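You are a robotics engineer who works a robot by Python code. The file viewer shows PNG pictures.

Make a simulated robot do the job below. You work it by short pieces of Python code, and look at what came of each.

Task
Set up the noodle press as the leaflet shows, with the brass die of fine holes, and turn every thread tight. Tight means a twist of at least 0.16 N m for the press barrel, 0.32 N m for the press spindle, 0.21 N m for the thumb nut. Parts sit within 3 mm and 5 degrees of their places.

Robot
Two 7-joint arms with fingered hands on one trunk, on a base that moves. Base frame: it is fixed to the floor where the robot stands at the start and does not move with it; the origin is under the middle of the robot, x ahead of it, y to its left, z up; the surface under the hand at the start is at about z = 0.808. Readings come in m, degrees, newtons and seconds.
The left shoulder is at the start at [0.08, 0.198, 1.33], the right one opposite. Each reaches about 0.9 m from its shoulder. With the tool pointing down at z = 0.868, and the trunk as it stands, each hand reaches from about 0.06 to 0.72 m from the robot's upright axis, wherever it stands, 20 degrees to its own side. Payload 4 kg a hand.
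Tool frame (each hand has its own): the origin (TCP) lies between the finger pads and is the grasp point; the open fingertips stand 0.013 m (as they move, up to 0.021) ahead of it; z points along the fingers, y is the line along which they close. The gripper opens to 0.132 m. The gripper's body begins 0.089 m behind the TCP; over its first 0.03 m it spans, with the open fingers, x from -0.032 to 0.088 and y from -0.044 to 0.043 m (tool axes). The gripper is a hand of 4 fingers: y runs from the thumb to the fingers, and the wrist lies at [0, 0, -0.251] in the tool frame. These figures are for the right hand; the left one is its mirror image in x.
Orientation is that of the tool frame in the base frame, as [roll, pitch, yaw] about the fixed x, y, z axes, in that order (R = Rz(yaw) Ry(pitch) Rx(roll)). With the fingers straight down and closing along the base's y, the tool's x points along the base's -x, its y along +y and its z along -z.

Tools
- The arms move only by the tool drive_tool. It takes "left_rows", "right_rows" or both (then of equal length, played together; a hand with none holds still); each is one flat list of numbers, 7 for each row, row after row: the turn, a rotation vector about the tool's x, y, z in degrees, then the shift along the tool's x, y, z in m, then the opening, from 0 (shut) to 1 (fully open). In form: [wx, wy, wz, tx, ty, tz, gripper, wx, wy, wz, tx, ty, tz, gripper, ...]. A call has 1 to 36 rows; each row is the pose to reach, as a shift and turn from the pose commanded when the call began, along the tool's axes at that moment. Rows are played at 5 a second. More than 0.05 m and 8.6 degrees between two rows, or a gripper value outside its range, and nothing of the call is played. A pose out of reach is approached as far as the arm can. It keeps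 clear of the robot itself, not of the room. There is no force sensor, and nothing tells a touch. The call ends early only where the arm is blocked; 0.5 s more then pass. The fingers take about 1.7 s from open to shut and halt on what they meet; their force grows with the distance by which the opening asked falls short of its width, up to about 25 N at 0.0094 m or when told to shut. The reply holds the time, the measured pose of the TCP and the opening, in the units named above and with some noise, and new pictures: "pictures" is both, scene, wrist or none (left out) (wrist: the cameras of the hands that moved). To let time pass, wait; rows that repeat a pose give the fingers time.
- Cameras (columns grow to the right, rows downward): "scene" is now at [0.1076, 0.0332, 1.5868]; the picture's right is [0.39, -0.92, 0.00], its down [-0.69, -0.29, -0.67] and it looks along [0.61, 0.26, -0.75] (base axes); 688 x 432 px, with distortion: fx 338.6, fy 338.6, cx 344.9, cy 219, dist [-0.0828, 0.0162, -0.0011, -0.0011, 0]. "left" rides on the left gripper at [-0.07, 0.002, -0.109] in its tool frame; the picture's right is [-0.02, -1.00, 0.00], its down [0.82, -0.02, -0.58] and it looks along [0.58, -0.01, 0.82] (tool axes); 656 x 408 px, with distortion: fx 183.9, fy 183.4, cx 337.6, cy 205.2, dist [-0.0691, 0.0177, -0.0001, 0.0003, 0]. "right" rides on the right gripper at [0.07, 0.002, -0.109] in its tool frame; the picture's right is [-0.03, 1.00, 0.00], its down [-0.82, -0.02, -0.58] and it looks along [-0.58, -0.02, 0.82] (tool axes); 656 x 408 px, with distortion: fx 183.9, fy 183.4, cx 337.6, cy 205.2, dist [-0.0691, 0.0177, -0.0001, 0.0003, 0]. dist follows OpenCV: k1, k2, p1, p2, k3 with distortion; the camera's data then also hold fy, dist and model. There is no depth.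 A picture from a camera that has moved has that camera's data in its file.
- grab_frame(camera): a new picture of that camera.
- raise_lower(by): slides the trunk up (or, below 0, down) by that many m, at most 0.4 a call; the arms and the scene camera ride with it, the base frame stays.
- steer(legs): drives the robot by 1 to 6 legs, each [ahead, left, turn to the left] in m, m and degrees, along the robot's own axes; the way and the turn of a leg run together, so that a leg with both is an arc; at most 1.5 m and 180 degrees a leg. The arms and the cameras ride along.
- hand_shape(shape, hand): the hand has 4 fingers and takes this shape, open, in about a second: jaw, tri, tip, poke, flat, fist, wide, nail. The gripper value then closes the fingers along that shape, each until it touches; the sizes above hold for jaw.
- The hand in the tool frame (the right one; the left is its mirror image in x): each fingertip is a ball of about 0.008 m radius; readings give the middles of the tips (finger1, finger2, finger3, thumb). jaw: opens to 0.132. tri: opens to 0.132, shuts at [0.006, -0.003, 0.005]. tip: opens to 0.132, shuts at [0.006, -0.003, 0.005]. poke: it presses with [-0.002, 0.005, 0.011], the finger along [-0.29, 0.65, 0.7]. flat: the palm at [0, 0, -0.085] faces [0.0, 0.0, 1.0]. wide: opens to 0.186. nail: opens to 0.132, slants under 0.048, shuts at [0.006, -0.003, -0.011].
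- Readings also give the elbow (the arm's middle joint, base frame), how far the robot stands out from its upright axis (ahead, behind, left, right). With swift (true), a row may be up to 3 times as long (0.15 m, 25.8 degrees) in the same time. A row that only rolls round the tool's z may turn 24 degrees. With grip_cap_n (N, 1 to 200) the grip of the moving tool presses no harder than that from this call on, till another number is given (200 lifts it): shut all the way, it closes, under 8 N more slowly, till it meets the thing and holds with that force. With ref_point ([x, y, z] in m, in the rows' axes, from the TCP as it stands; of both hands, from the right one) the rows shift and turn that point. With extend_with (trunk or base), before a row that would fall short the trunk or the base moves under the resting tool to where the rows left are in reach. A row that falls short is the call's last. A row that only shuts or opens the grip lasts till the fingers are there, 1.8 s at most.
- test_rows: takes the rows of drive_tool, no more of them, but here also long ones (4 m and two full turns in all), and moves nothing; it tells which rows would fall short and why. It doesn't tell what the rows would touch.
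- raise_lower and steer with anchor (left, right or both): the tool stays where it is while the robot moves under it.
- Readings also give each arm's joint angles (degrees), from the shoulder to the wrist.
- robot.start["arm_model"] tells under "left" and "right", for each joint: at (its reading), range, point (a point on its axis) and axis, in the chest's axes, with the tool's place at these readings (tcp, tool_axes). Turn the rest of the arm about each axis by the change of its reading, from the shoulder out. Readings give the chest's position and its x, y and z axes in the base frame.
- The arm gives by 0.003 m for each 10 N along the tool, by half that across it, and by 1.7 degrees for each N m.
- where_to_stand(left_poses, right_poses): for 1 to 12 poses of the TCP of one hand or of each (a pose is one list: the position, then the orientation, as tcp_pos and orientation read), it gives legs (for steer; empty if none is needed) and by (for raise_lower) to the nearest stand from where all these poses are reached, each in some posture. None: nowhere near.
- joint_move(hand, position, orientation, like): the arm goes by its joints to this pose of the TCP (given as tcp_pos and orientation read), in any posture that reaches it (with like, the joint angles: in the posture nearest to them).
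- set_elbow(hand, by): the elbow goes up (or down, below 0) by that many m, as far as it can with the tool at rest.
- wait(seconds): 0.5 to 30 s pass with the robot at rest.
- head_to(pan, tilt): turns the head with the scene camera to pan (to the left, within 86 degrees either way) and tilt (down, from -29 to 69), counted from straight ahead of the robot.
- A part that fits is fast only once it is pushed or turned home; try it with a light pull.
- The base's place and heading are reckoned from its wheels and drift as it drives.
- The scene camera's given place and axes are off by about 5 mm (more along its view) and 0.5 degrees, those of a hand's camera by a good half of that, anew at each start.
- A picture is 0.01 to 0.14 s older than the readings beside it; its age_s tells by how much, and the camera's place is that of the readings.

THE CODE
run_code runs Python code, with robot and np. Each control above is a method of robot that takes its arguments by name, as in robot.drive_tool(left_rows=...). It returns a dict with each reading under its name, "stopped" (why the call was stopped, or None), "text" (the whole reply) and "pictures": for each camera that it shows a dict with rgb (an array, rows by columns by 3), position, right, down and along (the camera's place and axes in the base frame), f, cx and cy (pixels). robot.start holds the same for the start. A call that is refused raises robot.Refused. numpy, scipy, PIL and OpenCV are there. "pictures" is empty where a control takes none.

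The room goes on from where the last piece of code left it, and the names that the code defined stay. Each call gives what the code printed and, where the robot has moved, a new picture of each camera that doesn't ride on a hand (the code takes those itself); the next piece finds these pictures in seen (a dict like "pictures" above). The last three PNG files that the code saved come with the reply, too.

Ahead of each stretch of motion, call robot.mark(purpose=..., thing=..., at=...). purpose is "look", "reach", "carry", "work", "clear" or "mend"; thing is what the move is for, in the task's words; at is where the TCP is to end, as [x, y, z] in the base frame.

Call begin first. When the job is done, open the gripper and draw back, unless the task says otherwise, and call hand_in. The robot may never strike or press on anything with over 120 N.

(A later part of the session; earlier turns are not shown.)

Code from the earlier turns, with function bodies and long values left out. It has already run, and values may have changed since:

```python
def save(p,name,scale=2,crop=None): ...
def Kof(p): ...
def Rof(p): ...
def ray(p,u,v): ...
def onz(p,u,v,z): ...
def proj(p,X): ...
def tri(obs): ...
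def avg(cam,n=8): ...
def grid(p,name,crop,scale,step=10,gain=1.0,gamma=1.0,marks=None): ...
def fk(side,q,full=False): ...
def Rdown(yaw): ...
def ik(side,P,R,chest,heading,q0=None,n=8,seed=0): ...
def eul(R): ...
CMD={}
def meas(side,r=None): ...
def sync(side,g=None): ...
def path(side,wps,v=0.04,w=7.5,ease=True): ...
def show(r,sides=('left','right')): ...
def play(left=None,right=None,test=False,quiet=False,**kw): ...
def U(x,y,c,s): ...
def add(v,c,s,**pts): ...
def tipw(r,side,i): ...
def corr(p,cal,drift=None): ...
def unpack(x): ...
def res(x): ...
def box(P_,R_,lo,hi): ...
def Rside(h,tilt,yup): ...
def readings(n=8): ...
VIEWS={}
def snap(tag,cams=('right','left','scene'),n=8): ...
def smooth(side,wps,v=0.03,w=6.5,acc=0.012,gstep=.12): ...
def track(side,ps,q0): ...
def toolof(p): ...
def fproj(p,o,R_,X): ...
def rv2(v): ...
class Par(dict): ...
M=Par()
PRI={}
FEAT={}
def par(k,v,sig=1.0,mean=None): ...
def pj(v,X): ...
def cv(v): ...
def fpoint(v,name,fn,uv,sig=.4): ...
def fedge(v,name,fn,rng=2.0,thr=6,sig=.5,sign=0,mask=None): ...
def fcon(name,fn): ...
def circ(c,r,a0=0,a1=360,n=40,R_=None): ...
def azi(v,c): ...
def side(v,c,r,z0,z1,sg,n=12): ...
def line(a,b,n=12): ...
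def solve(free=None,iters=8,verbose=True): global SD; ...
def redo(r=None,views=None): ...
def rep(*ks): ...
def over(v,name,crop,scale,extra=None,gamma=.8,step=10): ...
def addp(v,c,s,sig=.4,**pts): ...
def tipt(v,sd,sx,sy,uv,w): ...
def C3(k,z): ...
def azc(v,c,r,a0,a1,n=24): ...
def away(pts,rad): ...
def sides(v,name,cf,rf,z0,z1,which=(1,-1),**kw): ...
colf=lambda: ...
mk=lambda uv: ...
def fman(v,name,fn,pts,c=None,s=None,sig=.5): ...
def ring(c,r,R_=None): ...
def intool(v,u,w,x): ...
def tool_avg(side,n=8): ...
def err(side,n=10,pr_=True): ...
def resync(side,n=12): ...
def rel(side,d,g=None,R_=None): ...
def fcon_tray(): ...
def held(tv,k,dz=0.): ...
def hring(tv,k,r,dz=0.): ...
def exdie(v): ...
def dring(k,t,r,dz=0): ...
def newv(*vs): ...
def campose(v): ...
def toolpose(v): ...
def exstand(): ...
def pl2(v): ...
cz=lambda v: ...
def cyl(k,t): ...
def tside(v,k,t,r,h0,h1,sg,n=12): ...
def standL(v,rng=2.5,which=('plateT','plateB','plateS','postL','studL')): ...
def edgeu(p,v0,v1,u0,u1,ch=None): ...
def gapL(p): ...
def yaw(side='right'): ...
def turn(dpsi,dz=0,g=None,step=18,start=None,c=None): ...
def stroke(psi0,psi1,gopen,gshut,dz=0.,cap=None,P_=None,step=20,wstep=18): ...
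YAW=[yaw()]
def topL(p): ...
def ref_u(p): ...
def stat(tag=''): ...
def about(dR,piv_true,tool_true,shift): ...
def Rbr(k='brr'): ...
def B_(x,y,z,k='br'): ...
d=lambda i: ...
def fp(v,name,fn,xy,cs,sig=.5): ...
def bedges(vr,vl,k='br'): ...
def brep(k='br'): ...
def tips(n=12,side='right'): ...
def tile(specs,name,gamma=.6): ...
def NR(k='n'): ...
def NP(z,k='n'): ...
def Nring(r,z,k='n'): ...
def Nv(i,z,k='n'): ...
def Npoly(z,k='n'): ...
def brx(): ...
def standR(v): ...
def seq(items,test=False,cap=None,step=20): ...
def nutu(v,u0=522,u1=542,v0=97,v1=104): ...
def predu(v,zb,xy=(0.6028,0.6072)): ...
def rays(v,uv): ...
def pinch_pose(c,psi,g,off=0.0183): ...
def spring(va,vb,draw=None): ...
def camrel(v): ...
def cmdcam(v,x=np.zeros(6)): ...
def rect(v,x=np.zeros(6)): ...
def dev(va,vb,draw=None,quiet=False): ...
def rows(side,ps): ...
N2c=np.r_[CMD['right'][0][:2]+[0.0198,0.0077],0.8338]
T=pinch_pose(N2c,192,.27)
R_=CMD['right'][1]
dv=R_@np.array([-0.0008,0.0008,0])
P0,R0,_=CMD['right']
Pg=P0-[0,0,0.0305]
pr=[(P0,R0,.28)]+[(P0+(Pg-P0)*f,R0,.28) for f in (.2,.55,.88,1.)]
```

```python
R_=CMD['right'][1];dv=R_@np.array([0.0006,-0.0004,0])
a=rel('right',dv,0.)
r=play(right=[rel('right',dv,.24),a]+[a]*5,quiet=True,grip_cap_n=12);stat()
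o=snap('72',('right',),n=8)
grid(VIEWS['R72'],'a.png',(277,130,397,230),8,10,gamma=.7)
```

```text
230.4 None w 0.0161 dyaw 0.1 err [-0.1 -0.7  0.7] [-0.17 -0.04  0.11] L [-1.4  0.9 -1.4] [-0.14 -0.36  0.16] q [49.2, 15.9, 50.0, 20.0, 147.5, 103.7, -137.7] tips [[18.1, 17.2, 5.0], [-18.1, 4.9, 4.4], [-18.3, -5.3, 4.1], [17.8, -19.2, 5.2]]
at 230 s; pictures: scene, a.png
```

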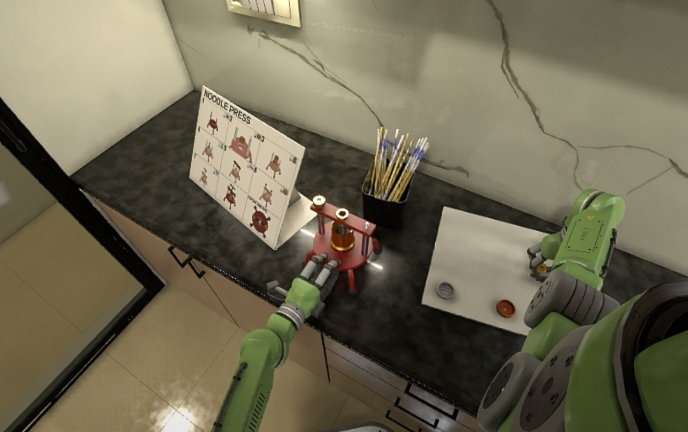

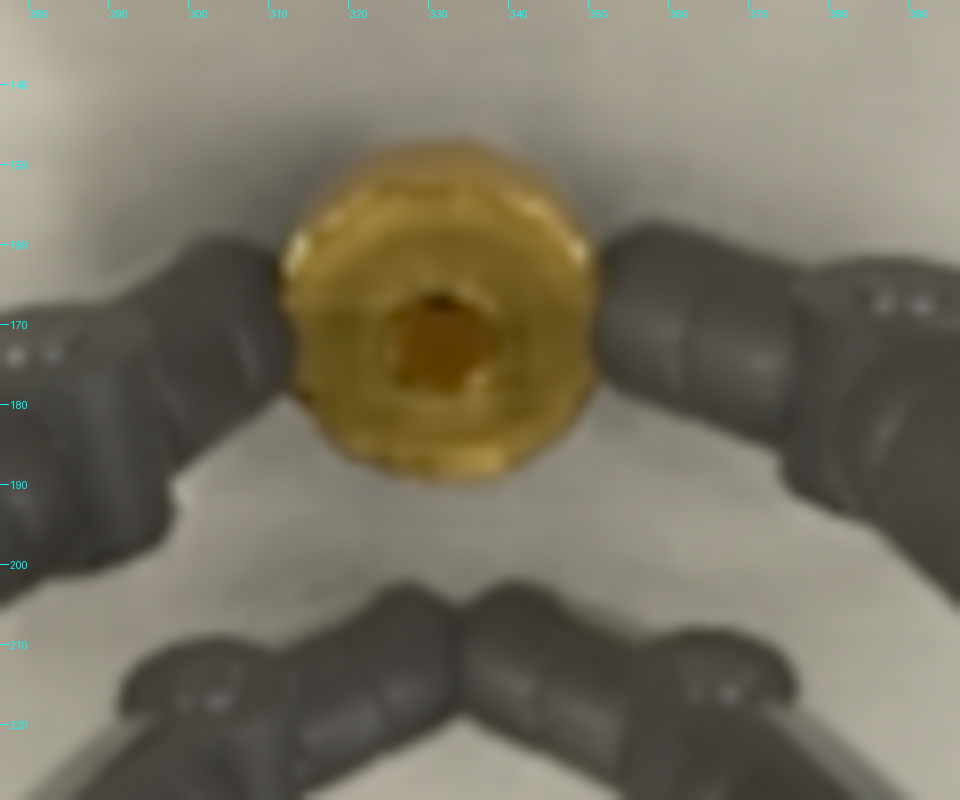

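```python
robot.mark(purpose='carry',thing='thumb nut',at=[0.62,0.50,1.04])
pr=smooth('right',[rel('right',(-0.002,0,0.03))],v=0.011)
r=play(right=pr,quiet=True);stat()
o=snap('73',('right',),n=12);newv('R73')
tile([('R72',(292,135,377,225),8),('R73',(292,135,377,225),8)],'a.png')
NRc=np.array([0.6150,0.4836,1.040])
T=pinch_pose(NRc,250,0.)
wps=[((0.835,0.125,0.935),Rdown(197),0.,.03),((0.735,0.32,1.02),Rdown(220),0.,.038),((0.645,0.435,1.05),Rdown(243),0.,.03),(T[0]+[.003,-.003,.008],Rdown(249),0.,.02),(T[0],T[1],0.,.012)]
pr=smooth('right',wps,w=7.5);print(len(pr),T[0])
t=play(right=pr,test=True)
```

```text
231.7 None w 0.0162 dyaw 0.1 err [-0.9  1.8 -1.1] [-0.08 -0.08  0.03] L [-1.4  0.9 -1.5] [-0.14 -0.36  0.15] q [49.1, 13.1, 56.2, 20.6, 144.9, 109.1, -140.1] tips [[18.1, 17.2, 5.0], [-18.1, 4.9, 4.4], [-18.3, -5.3, 4.1], [17.8, -19.2, 5.2]]
19 [0.6087 0.4664 1.04  ]
every row is in reach
right fingertips at the last pose, as now bent (base frame): [[0.632, 0.478, 1.034], [0.608, 0.448, 1.035], [0.598, 0.452, 1.034], [0.597, 0.49, 1.033]]
at 232 s; pictures: scene, t.png, a.png
```

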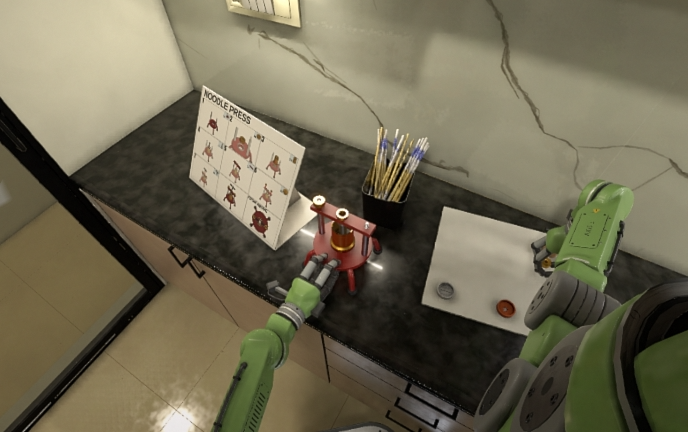

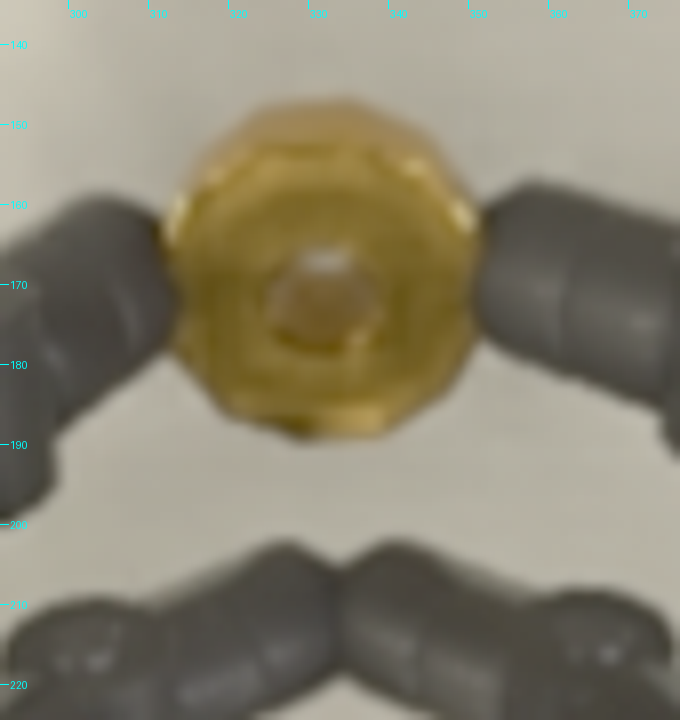

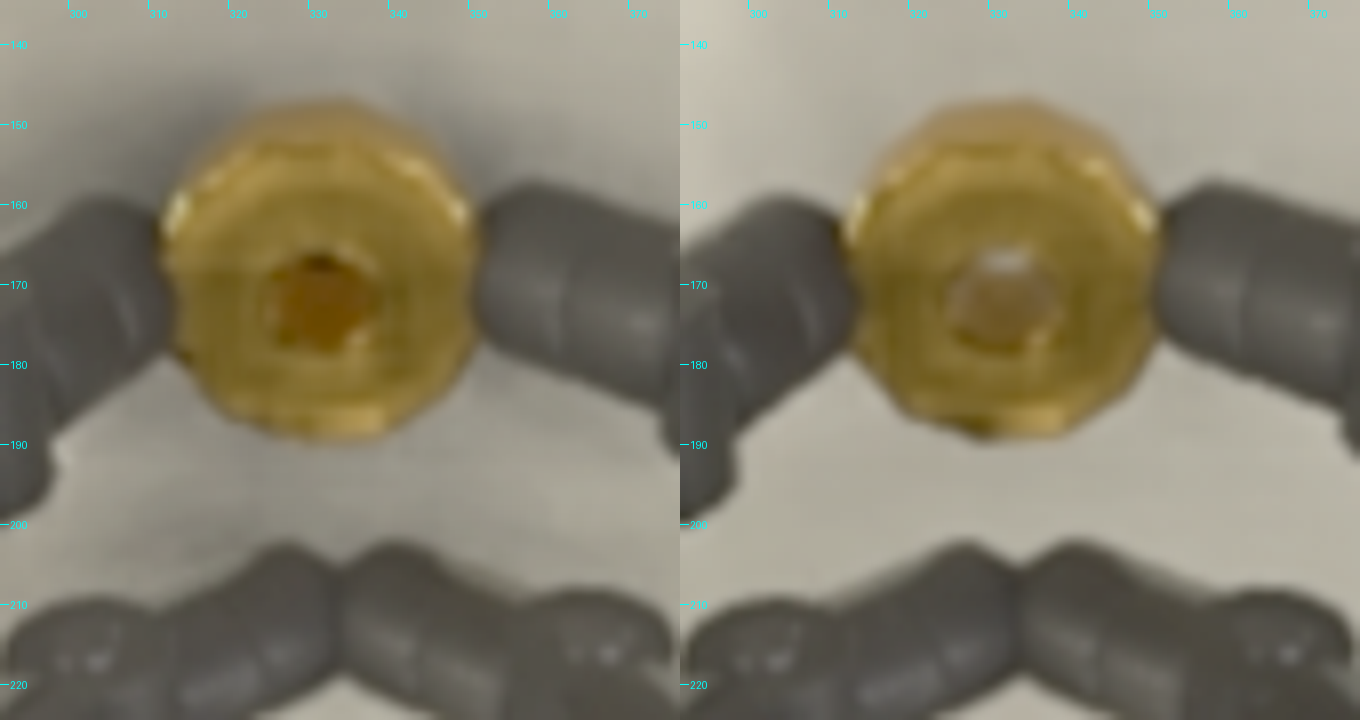

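```python
robot.mark(purpose='carry',thing='thumb nut',at=[float(x) for x in T[0].round(4)])
r=play(right=pr,quiet=True);YAW[0]=250;stat()
o=snap('74',n=12);newv('R74','L74','S74')
grid(VIEWS['L74'],'a.png',(430,180,520,260),12,5,gamma=.7)
over('R74','b.png',(267,20,407,220),5,brx(),gamma=.7)
over('S74','c.png',(330,190,400,260),14,brx(),gamma=.7)
```

```text
236.5 None w 0.0162 dyaw -0.1 err [ 0.5 -2.4 -1.2] [ 0.   -0.05 -0.28] L [-1.3  0.8 -1.4] [-0.1  -0.38  0.08] q [-6.4, -10.3, 94.9, 30.3, 115.7, 153.0, -171.7] tips [[18.1, 17.2, 5.0], [-18.1, 4.9, 4.4], [-18.3, -5.3, 4.1], [17.8, -19.2, 5.2]]
at 237 s; pictures: scene, a.png, b.png, c.png
```

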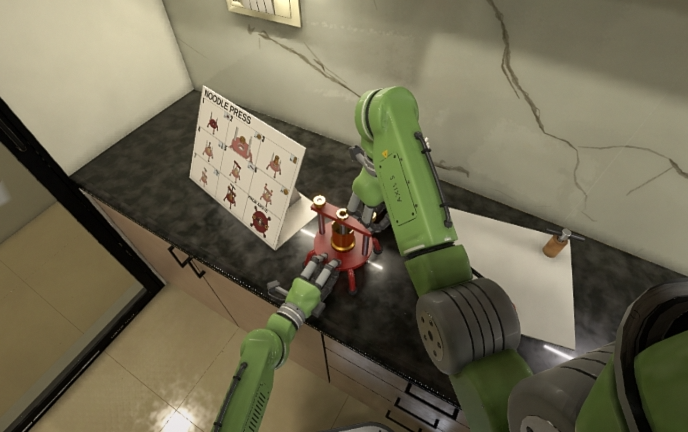

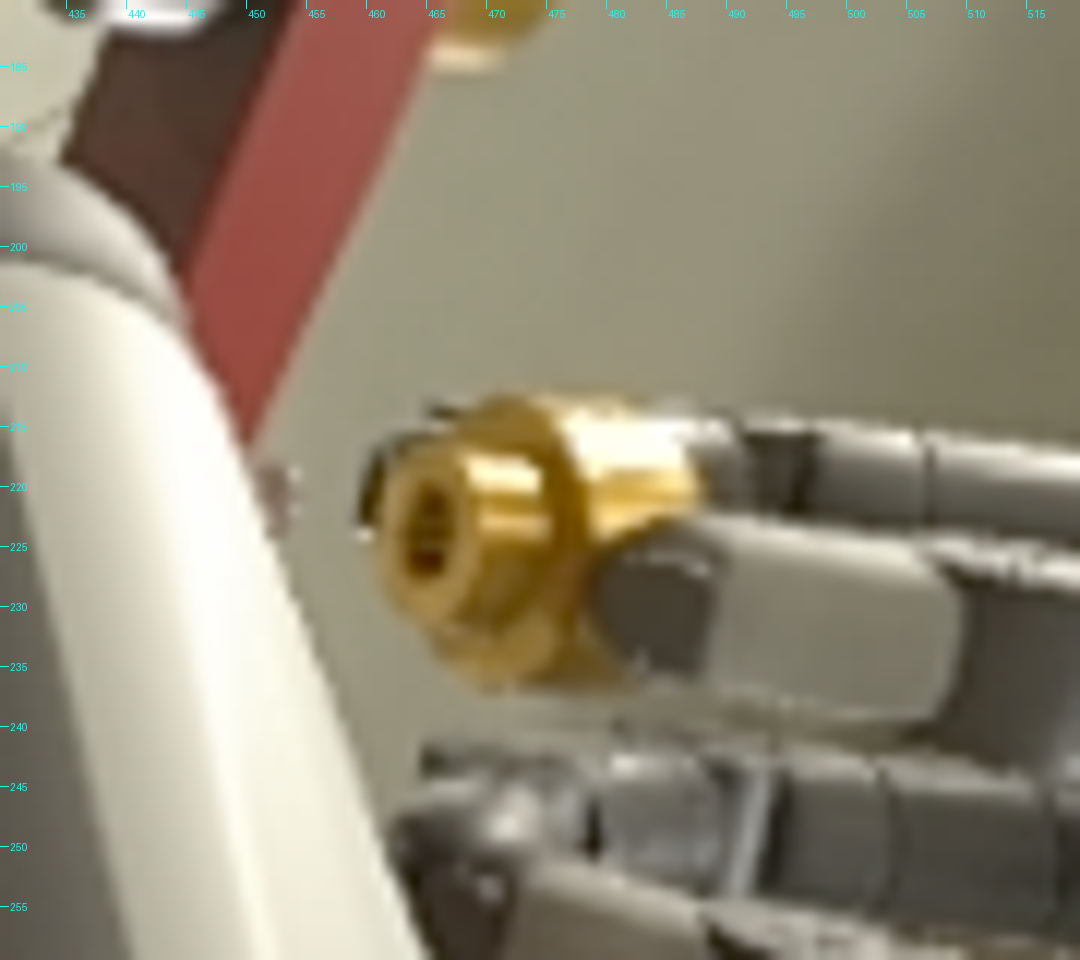

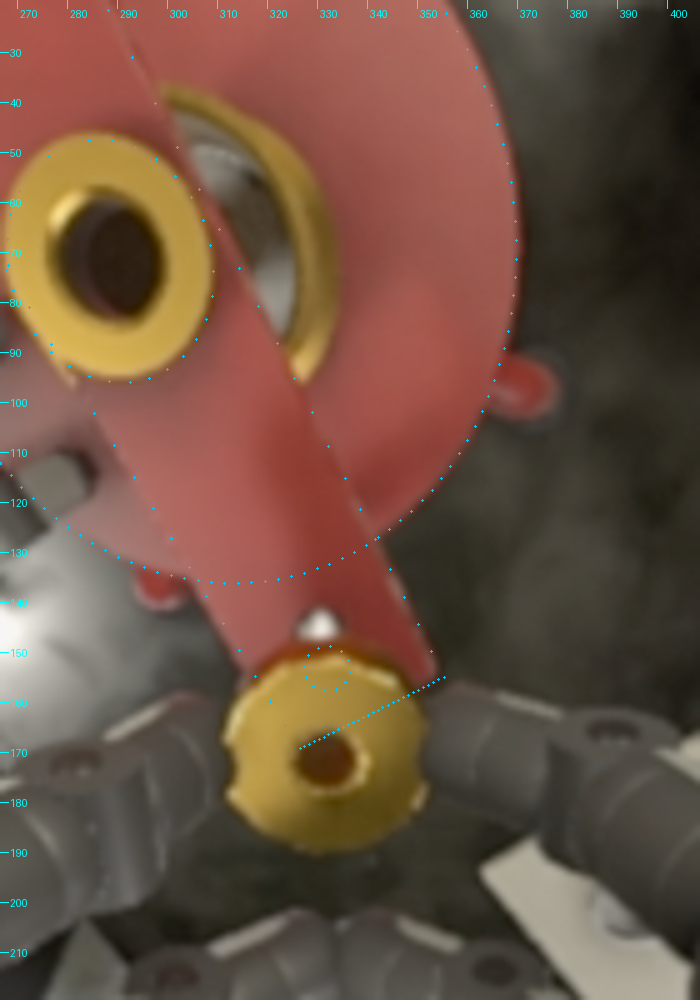

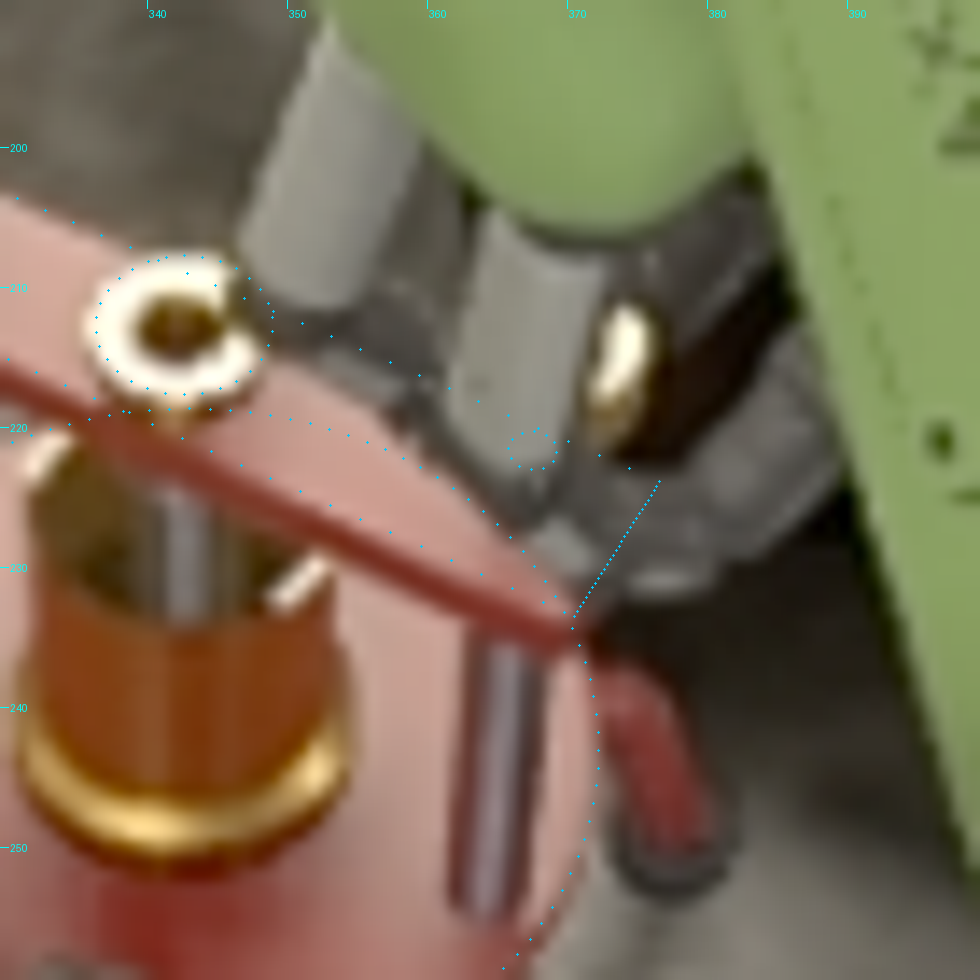

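```python
P74,R74_=toolpose('R74');print(P74)
par('kb',P74+R74_@[0.0183,0,0.016],0.005);par('kt',[0,0],0.04);par('sR',M['shR'][:2],0.002)
c=(430,180);s=12;v='L74'
fman(v,'nhole',lambda:Nring(M['nd'][4],0,'k'),[(437,487),(425,577),(410,535),(452,530),(420,500),(443,560)],c,s)
fman(v,'nbossb',lambda:Nring(M['nd'][0],0,'k'),[(378,540),(440,447),(425,627),(480,540),(392,485),(388,590),(472,480),(462,595)],c,s)
fman(v,'nheadb',lambda:Nring(M['nd'][3]*.985,M['nd'][1],'k'),[(515,395),(495,690),(588,500),(565,430),(450,665),(475,412)],c,s,sig=.6)
fman(v,'nheadt',lambda:Nring(M['nd'][3]*.99,M['nd'][2],'k'),[(703,490),(690,445)],c,s,sig=.8)
fp('R74','nhole',lambda:NP(M['nd'][2],'k'),(326,761),((267,20),5),.4)
fedge('R74','ntop',lambda:circ(NP(M['nd'][2],'k'),0.0142,0,360,60),2,5,mask=lambda uv:uv[:,1]>181)
standL('L74',which=('plateT','plateB','plateS','postL'))
fedge('R74','boss',lambda:circ(M['bossc'],.0141,0,360,60),2.5,5,mask=lambda uv:(uv[:,0]>280)|(uv[:,1]<70))
fedge('R74','plateT',lambda:circ(C3('col',M['plate'][0]),M['plate'][2],0,360,120),2.5,8,mask=lambda uv:(uv[:,0]>343)&((uv[:,1]<88)|(uv[:,1]>107)))
FEAT[('L74','stud')]=dict(v='L74',res=lambda:(pj('L74',np.r_[M['sR'],1.006])[0,1:]-221.25)/.3,pts=np.array([[452.5,221.25]]),model=lambda:pj('L74',np.r_[M['sR'],1.006]),sig=.3)
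fp('R74','stud',lambda:np.r_[M['sR'],0.9935],(320,630),((267,20),5),.5)
solve(['kb','kt','sR','pvL74','pvR74','bossc'],iters=15);rep('kb','kt','sR','pvL74','pvR74','bossc');print(np.degrees(M['kt']))
ex=np.vstack([ring(np.r_[M['sR'],z],.0037)[::8] for z in (0.9935,1.0075)])
over('L74','a.png',(430,180,520,260),12,ex,gamma=.7)
over('R74','b.png',(297,125,367,195),13,ex,gamma=.7)
```

```text
[0.6093 0.464  1.0388]
bad: [(('R42', 'boss'), 0.76), (('L74', 'plateT'), 0.96), (('L74', 'postL1'), 0.94)]
kb [0.6159 0.4811 1.0231] +- [0.4  0.3  0.38]
kt [-0.0121 -0.0382] +- [20.86 20.23]
sR [0.6142 0.4843] +- [0.43 0.41]
pvL74 [ 0.0002  0.0004 -0.0004  0.0013 -0.0013  0.0033] +- [0.97 0.95 0.91 0.2  0.21 0.2 ]
pvR74 [-0.0005 -0.0006 -0.0004 -0.      0.0006  0.0009] +- [0.94 0.96 0.97 0.29 0.34 0.49]
bossc [0.6087 0.5452 1.0014] +- [0.21 0.29 0.37]
[-0.6905 -2.189 ]
at 237 s; pictures: a.png, b.png
```

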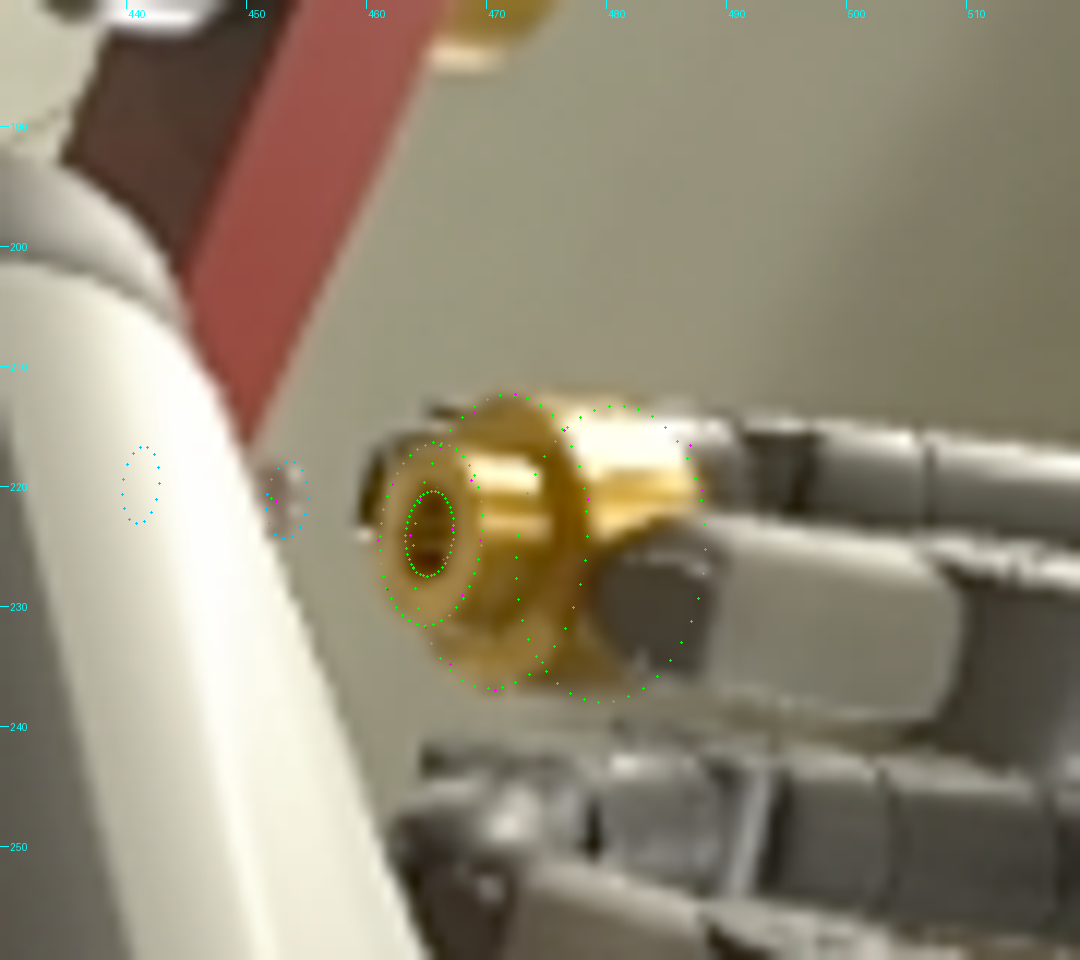

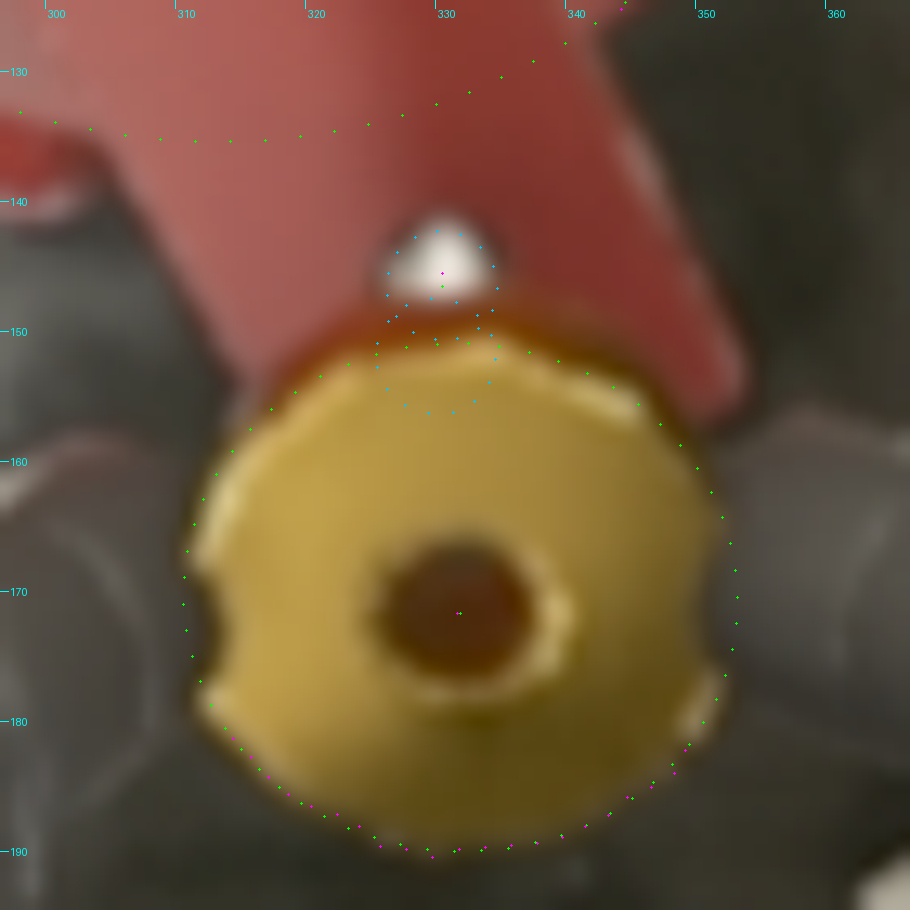

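```python
dR=rv2([0,0,np.radians(-3)])
tgt=about(dR,M['kb'],P74,np.r_[M['sR']+[0.0002,0],1.0122]-M['kb']);print(tgt[0])
robot.mark(purpose='carry',thing='thumb nut',at=[float(x) for x in (tgt[0]-[0,0,.014]).round(4)])
pr=smooth('right',[tgt],v=0.005)
r=play(right=pr,quiet=True);YAW[0]=247;stat()
o=snap('75',n=12);newv('R75','L75','S75')
M['pvL75']=M['pvL74'].copy()
P75,R75_=toolpose('R75')
par('jb',np.r_[M['sR'],1.0122],0.003);par('jt',M['kt'],0.03)
ex=np.vstack([Nring(M['nd'][4],0,'j')[::6],Nring(M['nd'][0],0,'j')[::4],Nring(M['nd'][3],M['nd'][1],'j')[::4],Nring(M['nd'][3],M['nd'][2],'j')[::4]])
over('L75','a.png',(430,195,490,250),17,ex,gamma=.7)
over('R75','b.png',(267,20,407,220),5,np.vstack([brx(),ex]),gamma=.7)
```

```text
[0.6063 0.4699 1.0291]
 237.7 None w 0.0162 dyaw 0.0 err [-0.9 -0.1 -2. ] [ 0.   -0.24  0.08] L [-1.3  0.9 -1.5] [-0.1  -0.38  0.07] q [-7.1, -10.2, 91.7, 32.9, 116.4, 151.9, -167.3] tips [[18.1, 17.2, 5.0], [-18.1, 4.9, 4.4], [-18.3, -5.3, 4.1], [17.8, -19.2, 5.2]]
at 238 s; pictures: scene, a.png, b.png
```

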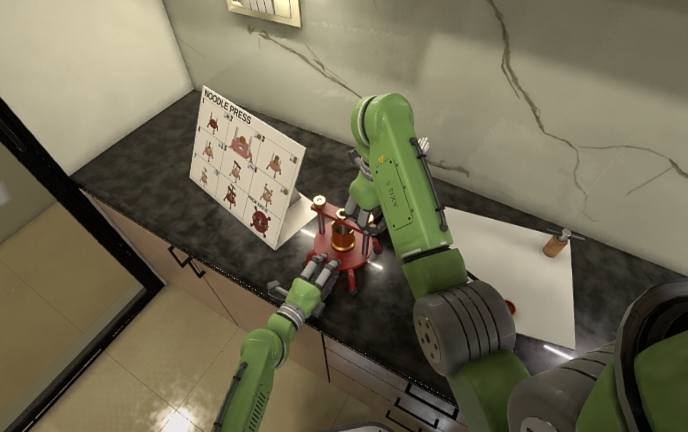

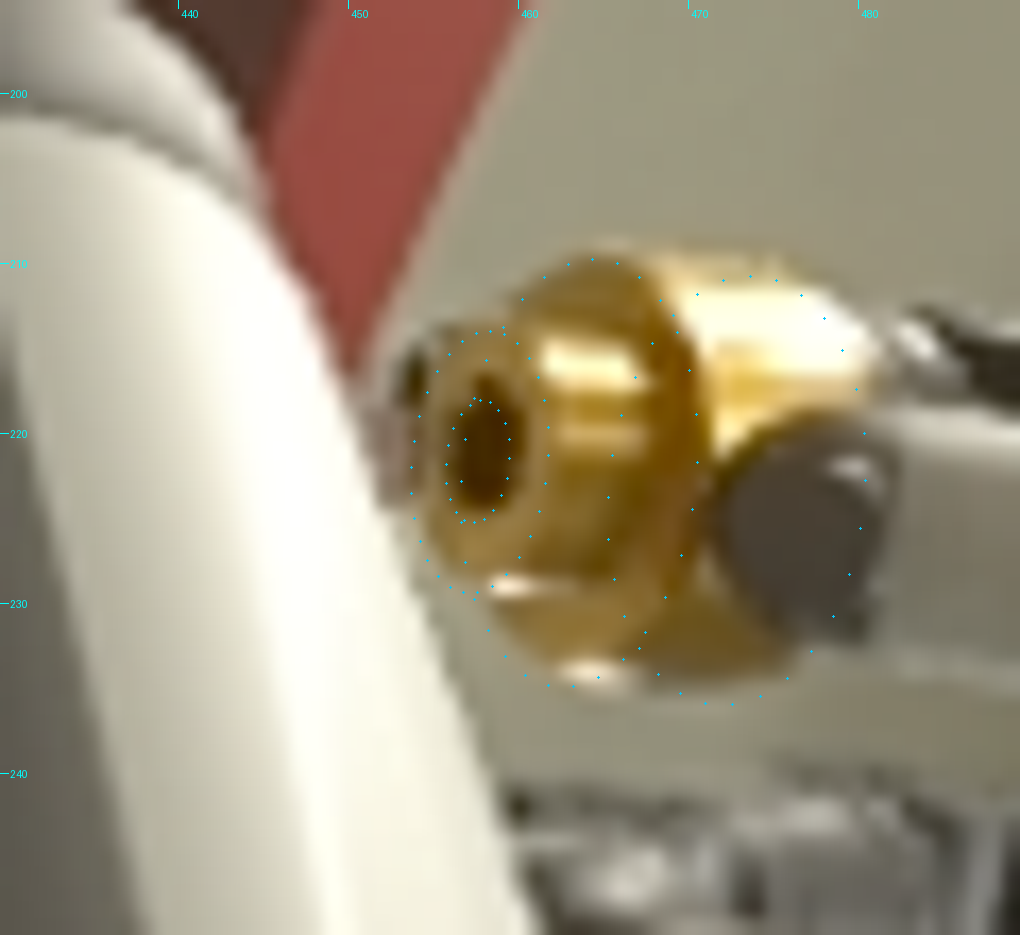

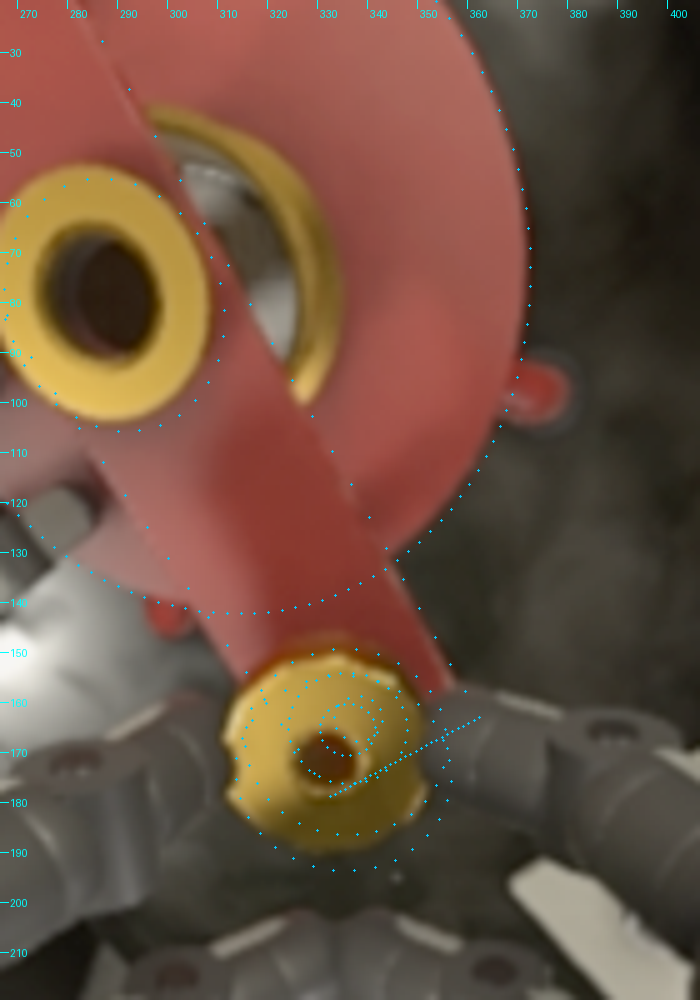

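```python
PRI['pvR75']=(np.zeros(6),np.array([.002]*3+[.0015]*3))
for rng in (4.5,2):
    fedge('R75','boss',lambda:circ(M['bossc'],.0141,0,360,60),rng,5,mask=lambda uv:(uv[:,0]>285)|(uv[:,1]<70))
    fedge('R75','plateT',lambda:circ(C3('col',M['plate'][0]),M['plate'][2],0,360,120),rng,8,mask=lambda uv:(uv[:,0]>346)&((uv[:,1]<88)|(uv[:,1]>109)))
    solve(['pvR75'],iters=15)
fp('R75','nhole',lambda:NP(M['nd'][2],'j'),(326,761),((267,20),5),.4)
fp('L75','nhole',lambda:NP(0,'j'),(487,446),((430,195),17),.3)
PRI['jb']=(M['jb'].copy(),np.ones(3)*.005);PRI['jt']=(M['kt'].copy(),np.ones(2)*.002)
solve(['jb','jt'],iters=15);rep('jb','sR','pvR75')
ex=np.vstack([Nring(M['nd'][4],0,'j')[::6],Nring(M['nd'][3],M['nd'][2],'j')[::4]])
over('R75','b.png',(267,20,407,220),5,np.vstack([brx(),ex]),gamma=.7)
```

```text
bad: []
bad: []
bad: []
jb [0.6141 0.4856 1.0123] +- [0.27 0.23 0.34]
sR [0.6142 0.4843] +- 
pvR75 [-0.0015 -0.0008 -0.0007  0.0018  0.0011  0.001 ] +-
at 238 s; pictures: b.png
```

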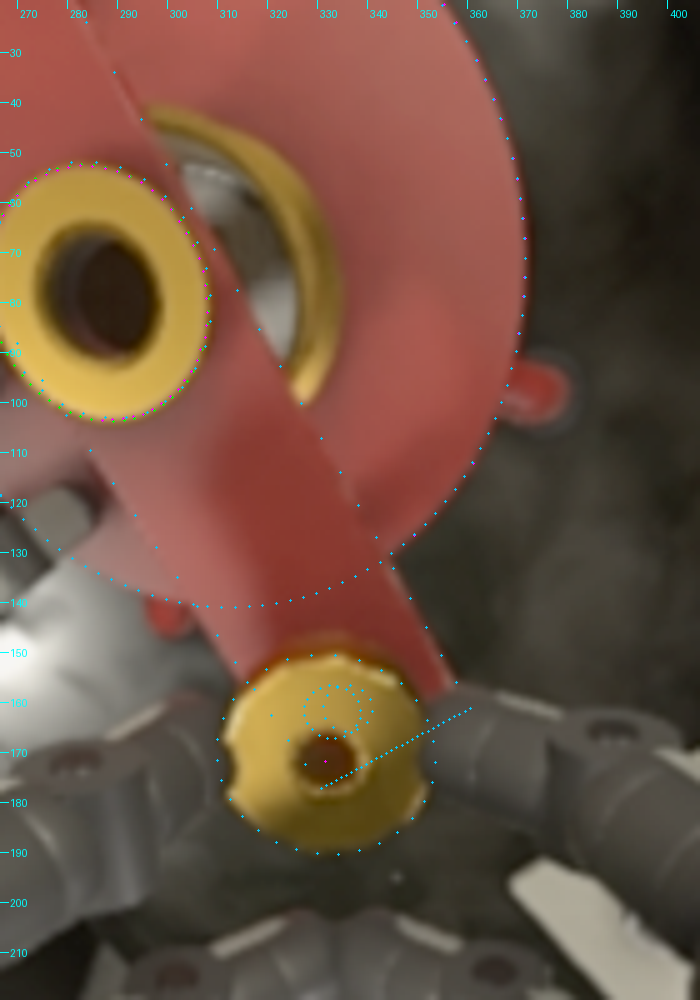

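```python
pr=[rel('right',(0,-0.0011,-0.002)),rel('right',(0,-0.0011,-0.005)),rel('right',(0,-0.0011,-0.008))]
r=play(right=pr,quiet=True);stat()
o=snap('76',('left','right'),n=12)
tile([('L75',(440,200,490,245),13),('L76',(440,200,490,245),13)],'a.png',gamma=.7)
tile([('R75',(297,135,367,205),9),('R76',(297,135,367,205),9)],'b.png')
```

```text
238.5 None w 0.0162 dyaw 0.0 err [-0.  -0.8 -2.8] [-0.18 -0.23  0.1 ] L [-1.3  0.8 -1.4] [-0.1  -0.37  0.07] q [-7.0, -10.7, 90.3, 34.3, 117.3, 150.8, -166.5] tips [[18.1, 17.2, 5.0], [-18.1, 4.9, 4.4], [-18.3, -5.3, 4.1], [17.8, -19.2, 5.2]]
at 239 s; pictures: scene, a.png, t.png, b.png
```

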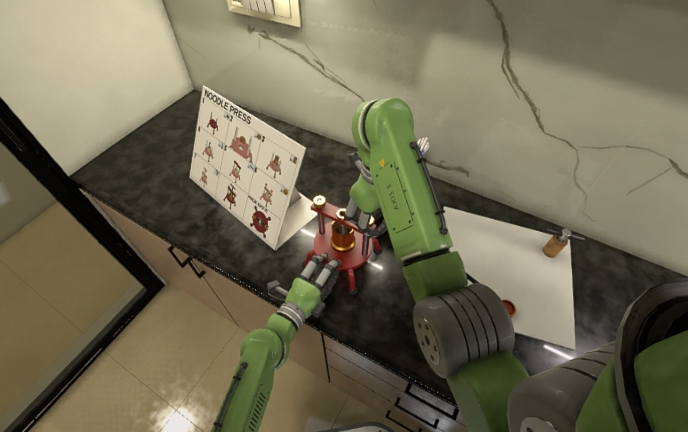

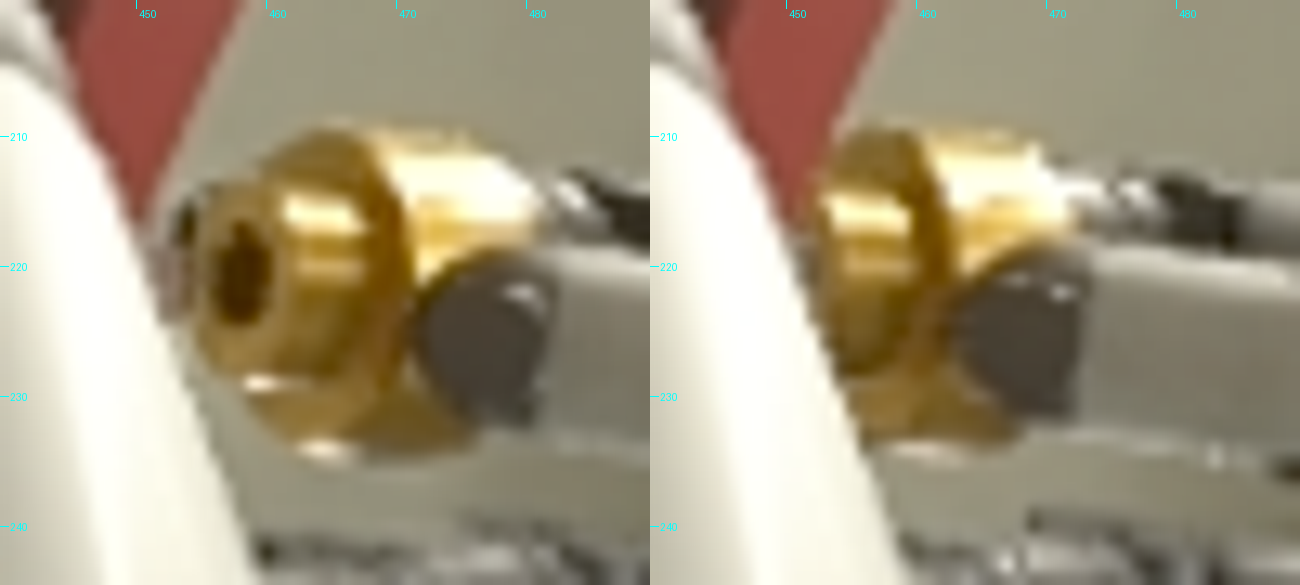

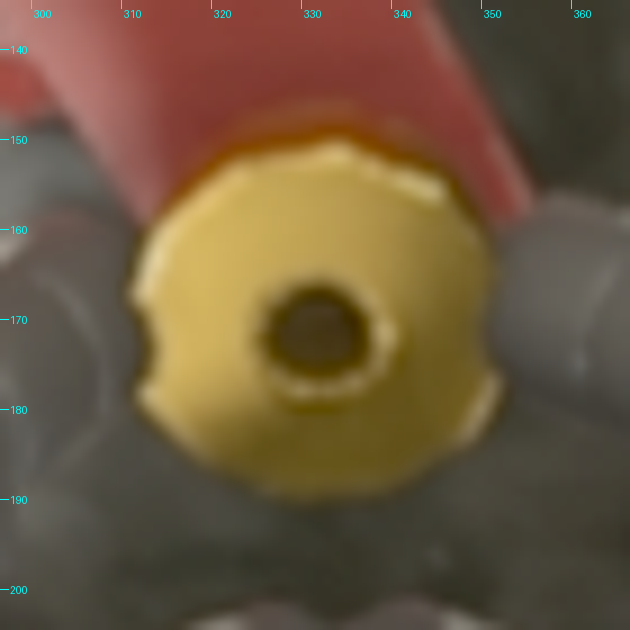

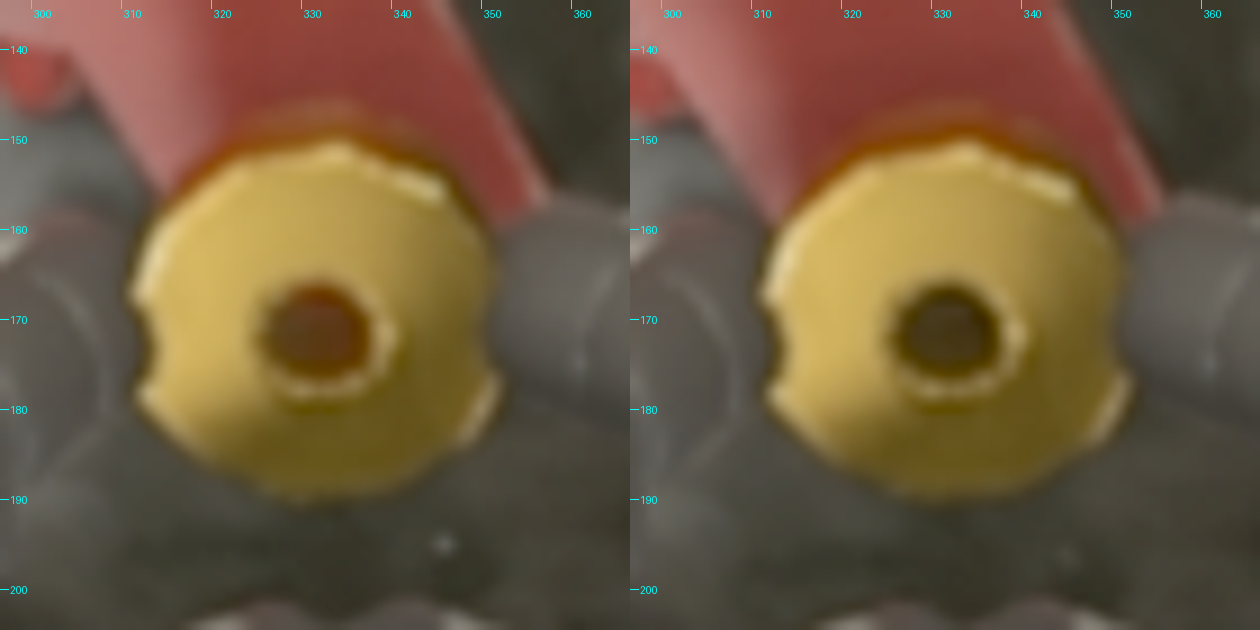

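```python
pr=[rel('right',(0,0,-0.003)),rel('right',(0,0,-0.0052))]
r=play(right=pr,quiet=True);stat()
o=snap('77',('left','right'),n=8)
NRc=np.array([0.6137,0.4850,1.014])
robot.mark(purpose='work',thing='thumb nut',at=[float(x) for x in NRc])
P0,R0,_=CMD['right'];Rn=Rdown(247)
pr=[(P0,R0,.3),(P0+(NRc-P0)*.45,Rn,.3),(P0+(NRc-P0)*.9,Rn,.27),(NRc,Rn,.22)]
r=play(right=pr,quiet=True,grip_cap_n=25);YAW[0]=247;stat()
o=snap('78',('left','right'),n=12)
tile([('L76',(440,200,490,245),10),('L77',(440,200,490,245),10),('L78',(440,200,490,245),10)],'a.png',gamma=.7)
tile([('R77',(297,135,367,225),8),('R78',(287,145,377,235),8)],'b.png')
t=seq([('g',0.),('z',-.001),('to',-88)],test=True)
```

```text
239.2 None w 0.0158 dyaw 0.0 err [-1.2 -0.4 -1.4] [ 0.04 -0.17  0.03] L [-1.3  0.9 -1.4] [-0.1  -0.37  0.07] q [-7.0, -11.2, 89.4, 35.5, 118.0, 150.0, -165.8] tips [[18.4, 19.2, 4.6], [-18.1, 4.9, 4.4], [-18.3, -5.3, 4.1], [17.8, -19.2, 5.2]]
 241.3 None w 0.0272 dyaw 0.0 err [-1.4 -0.9 -1.1] [ 0.01 -0.24  0.02] L [-1.3  0.8 -1.4] [-0.1  -0.38  0.08] q [-7.5, -5.4, 84.8, 33.6, 119.1, 148.7, -164.3] tips [[18.5, 17.8, 3.6], [-17.5, 17.1, 3.4], [-17.8, -18.4, 2.7], [18.5, -19.1, 4.1]]
19 every row is in reach
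right fingertips at the last pose, as now bent (base frame): [[0.63, 0.504, 1.008], [0.631, 0.468, 1.008], [0.597, 0.467, 1.008], [0.593, 0.503, 1.007]]
at 241 s; pictures: scene, a.png, t.png, b.png
```

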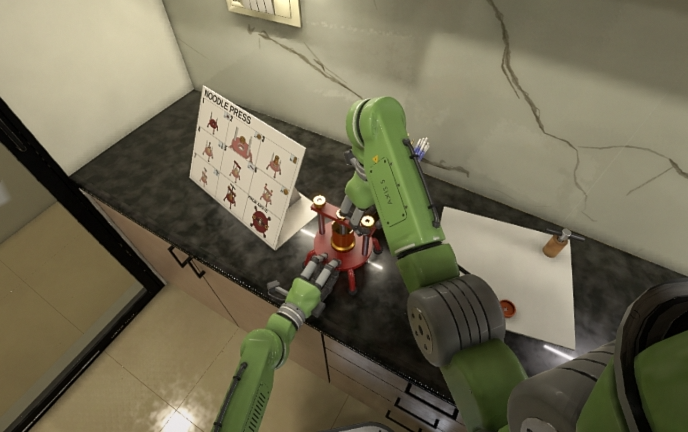

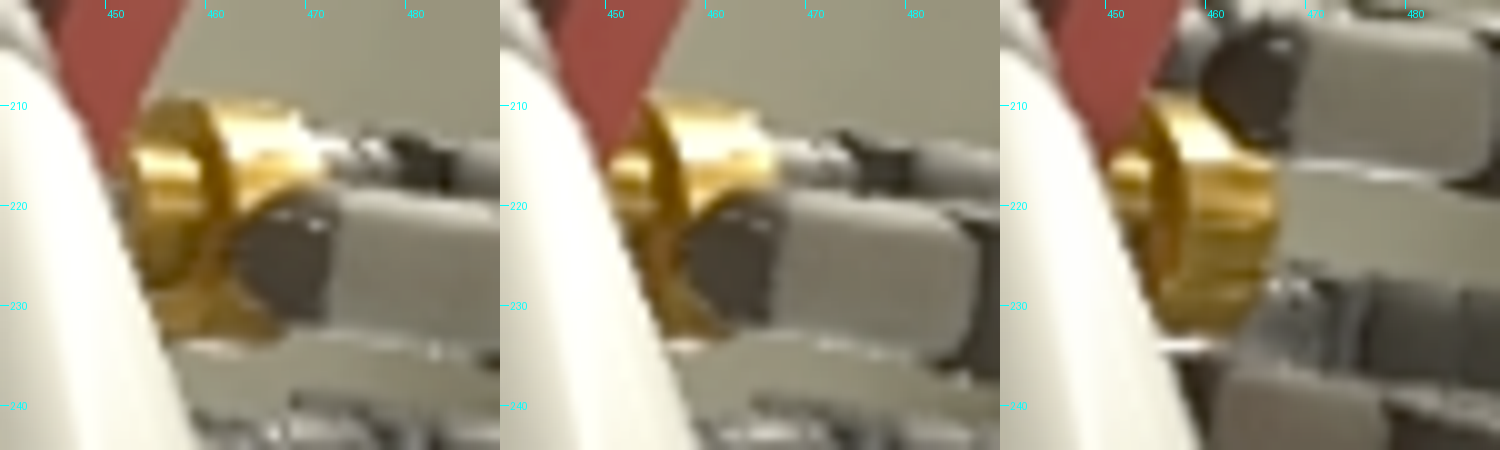

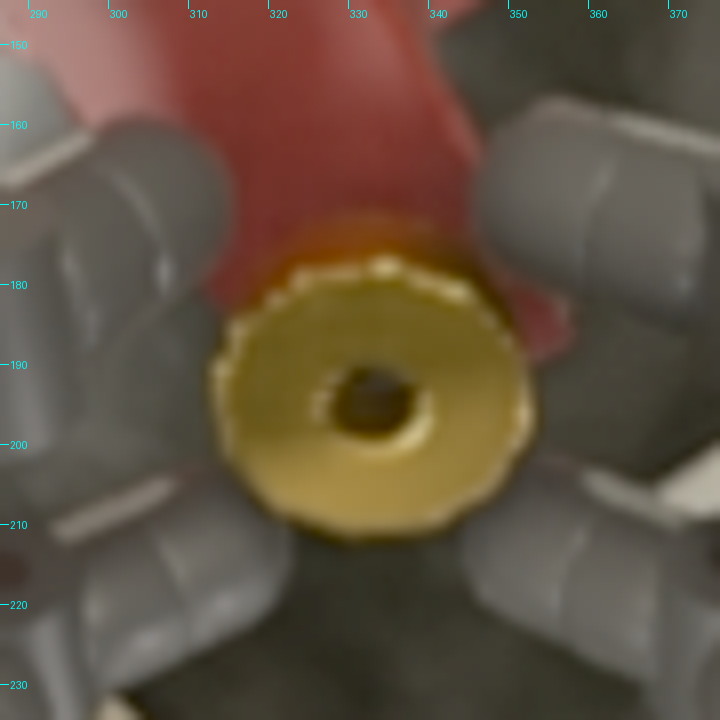

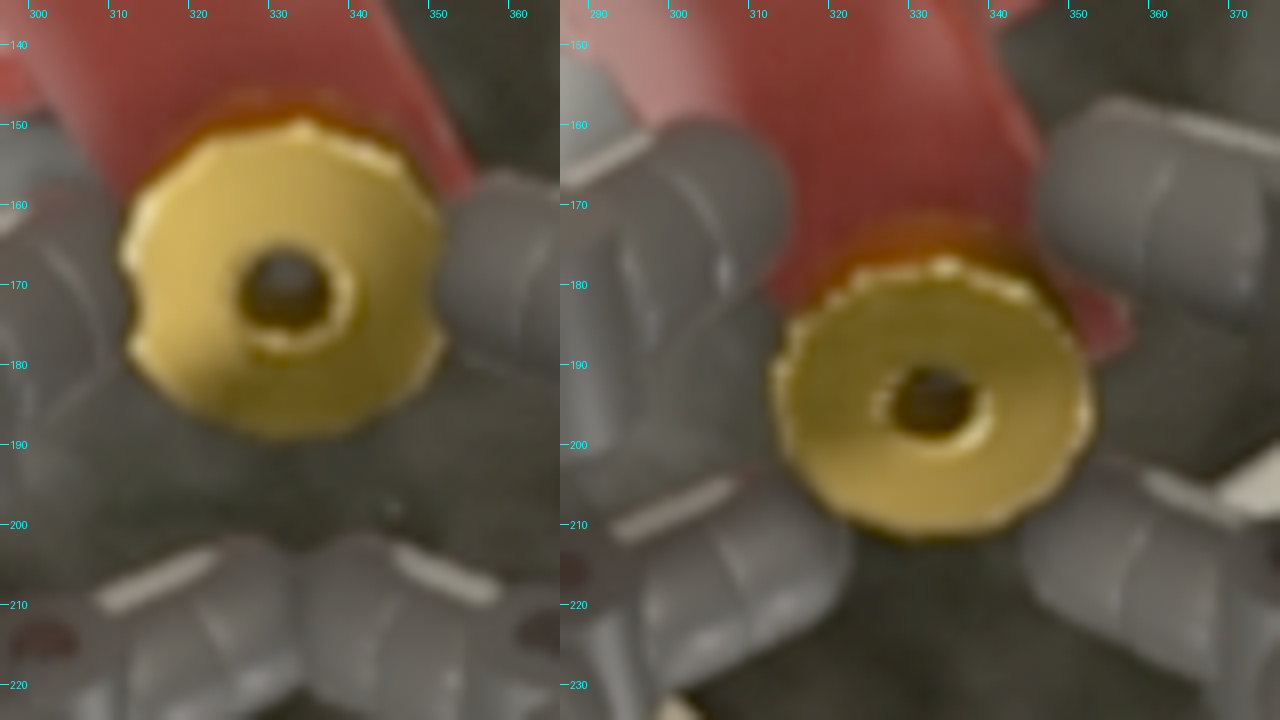

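```python
def nutuR(v,u0=458,u1=472): return round(edgeu(VIEWS[v],219,224,u0,u1,np.array([-1,-.2,1.])),2)
r=seq([('g',0.),('hold',),('hold',),('z',-.001),('to',-88)],cap=25);stat()
o=snap('79',('left','right'),n=12)
print(nutuR('L78'),nutuR('L79'))
tile([('L78',(440,200,490,245),10),('L79',(440,200,490,245),10)],'a.png',gamma=.7)
tile([('R78',(297,160,367,230),8),('R79',(297,160,367,230),8)],'b.png')
```

```text
246.6 None w 0.0003 dyaw 0.2 err [ 0.9 -0.8 -1.7] [-0.41 -0.4   0.14] L [-1.3  0.9 -1.5] [-0.14 -0.36  0.14] q [-7.6, -2.3, 73.0, 46.2, 109.2, 159.6, 161.0] tips [[18.0, 5.6, 4.4], [-17.8, 5.9, 5.0], [-18.8, -4.0, 3.3], [19.6, 1.4, 0.9]]
466.85 466.25
at 247 s; pictures: scene, a.png, t.png, b.png
```

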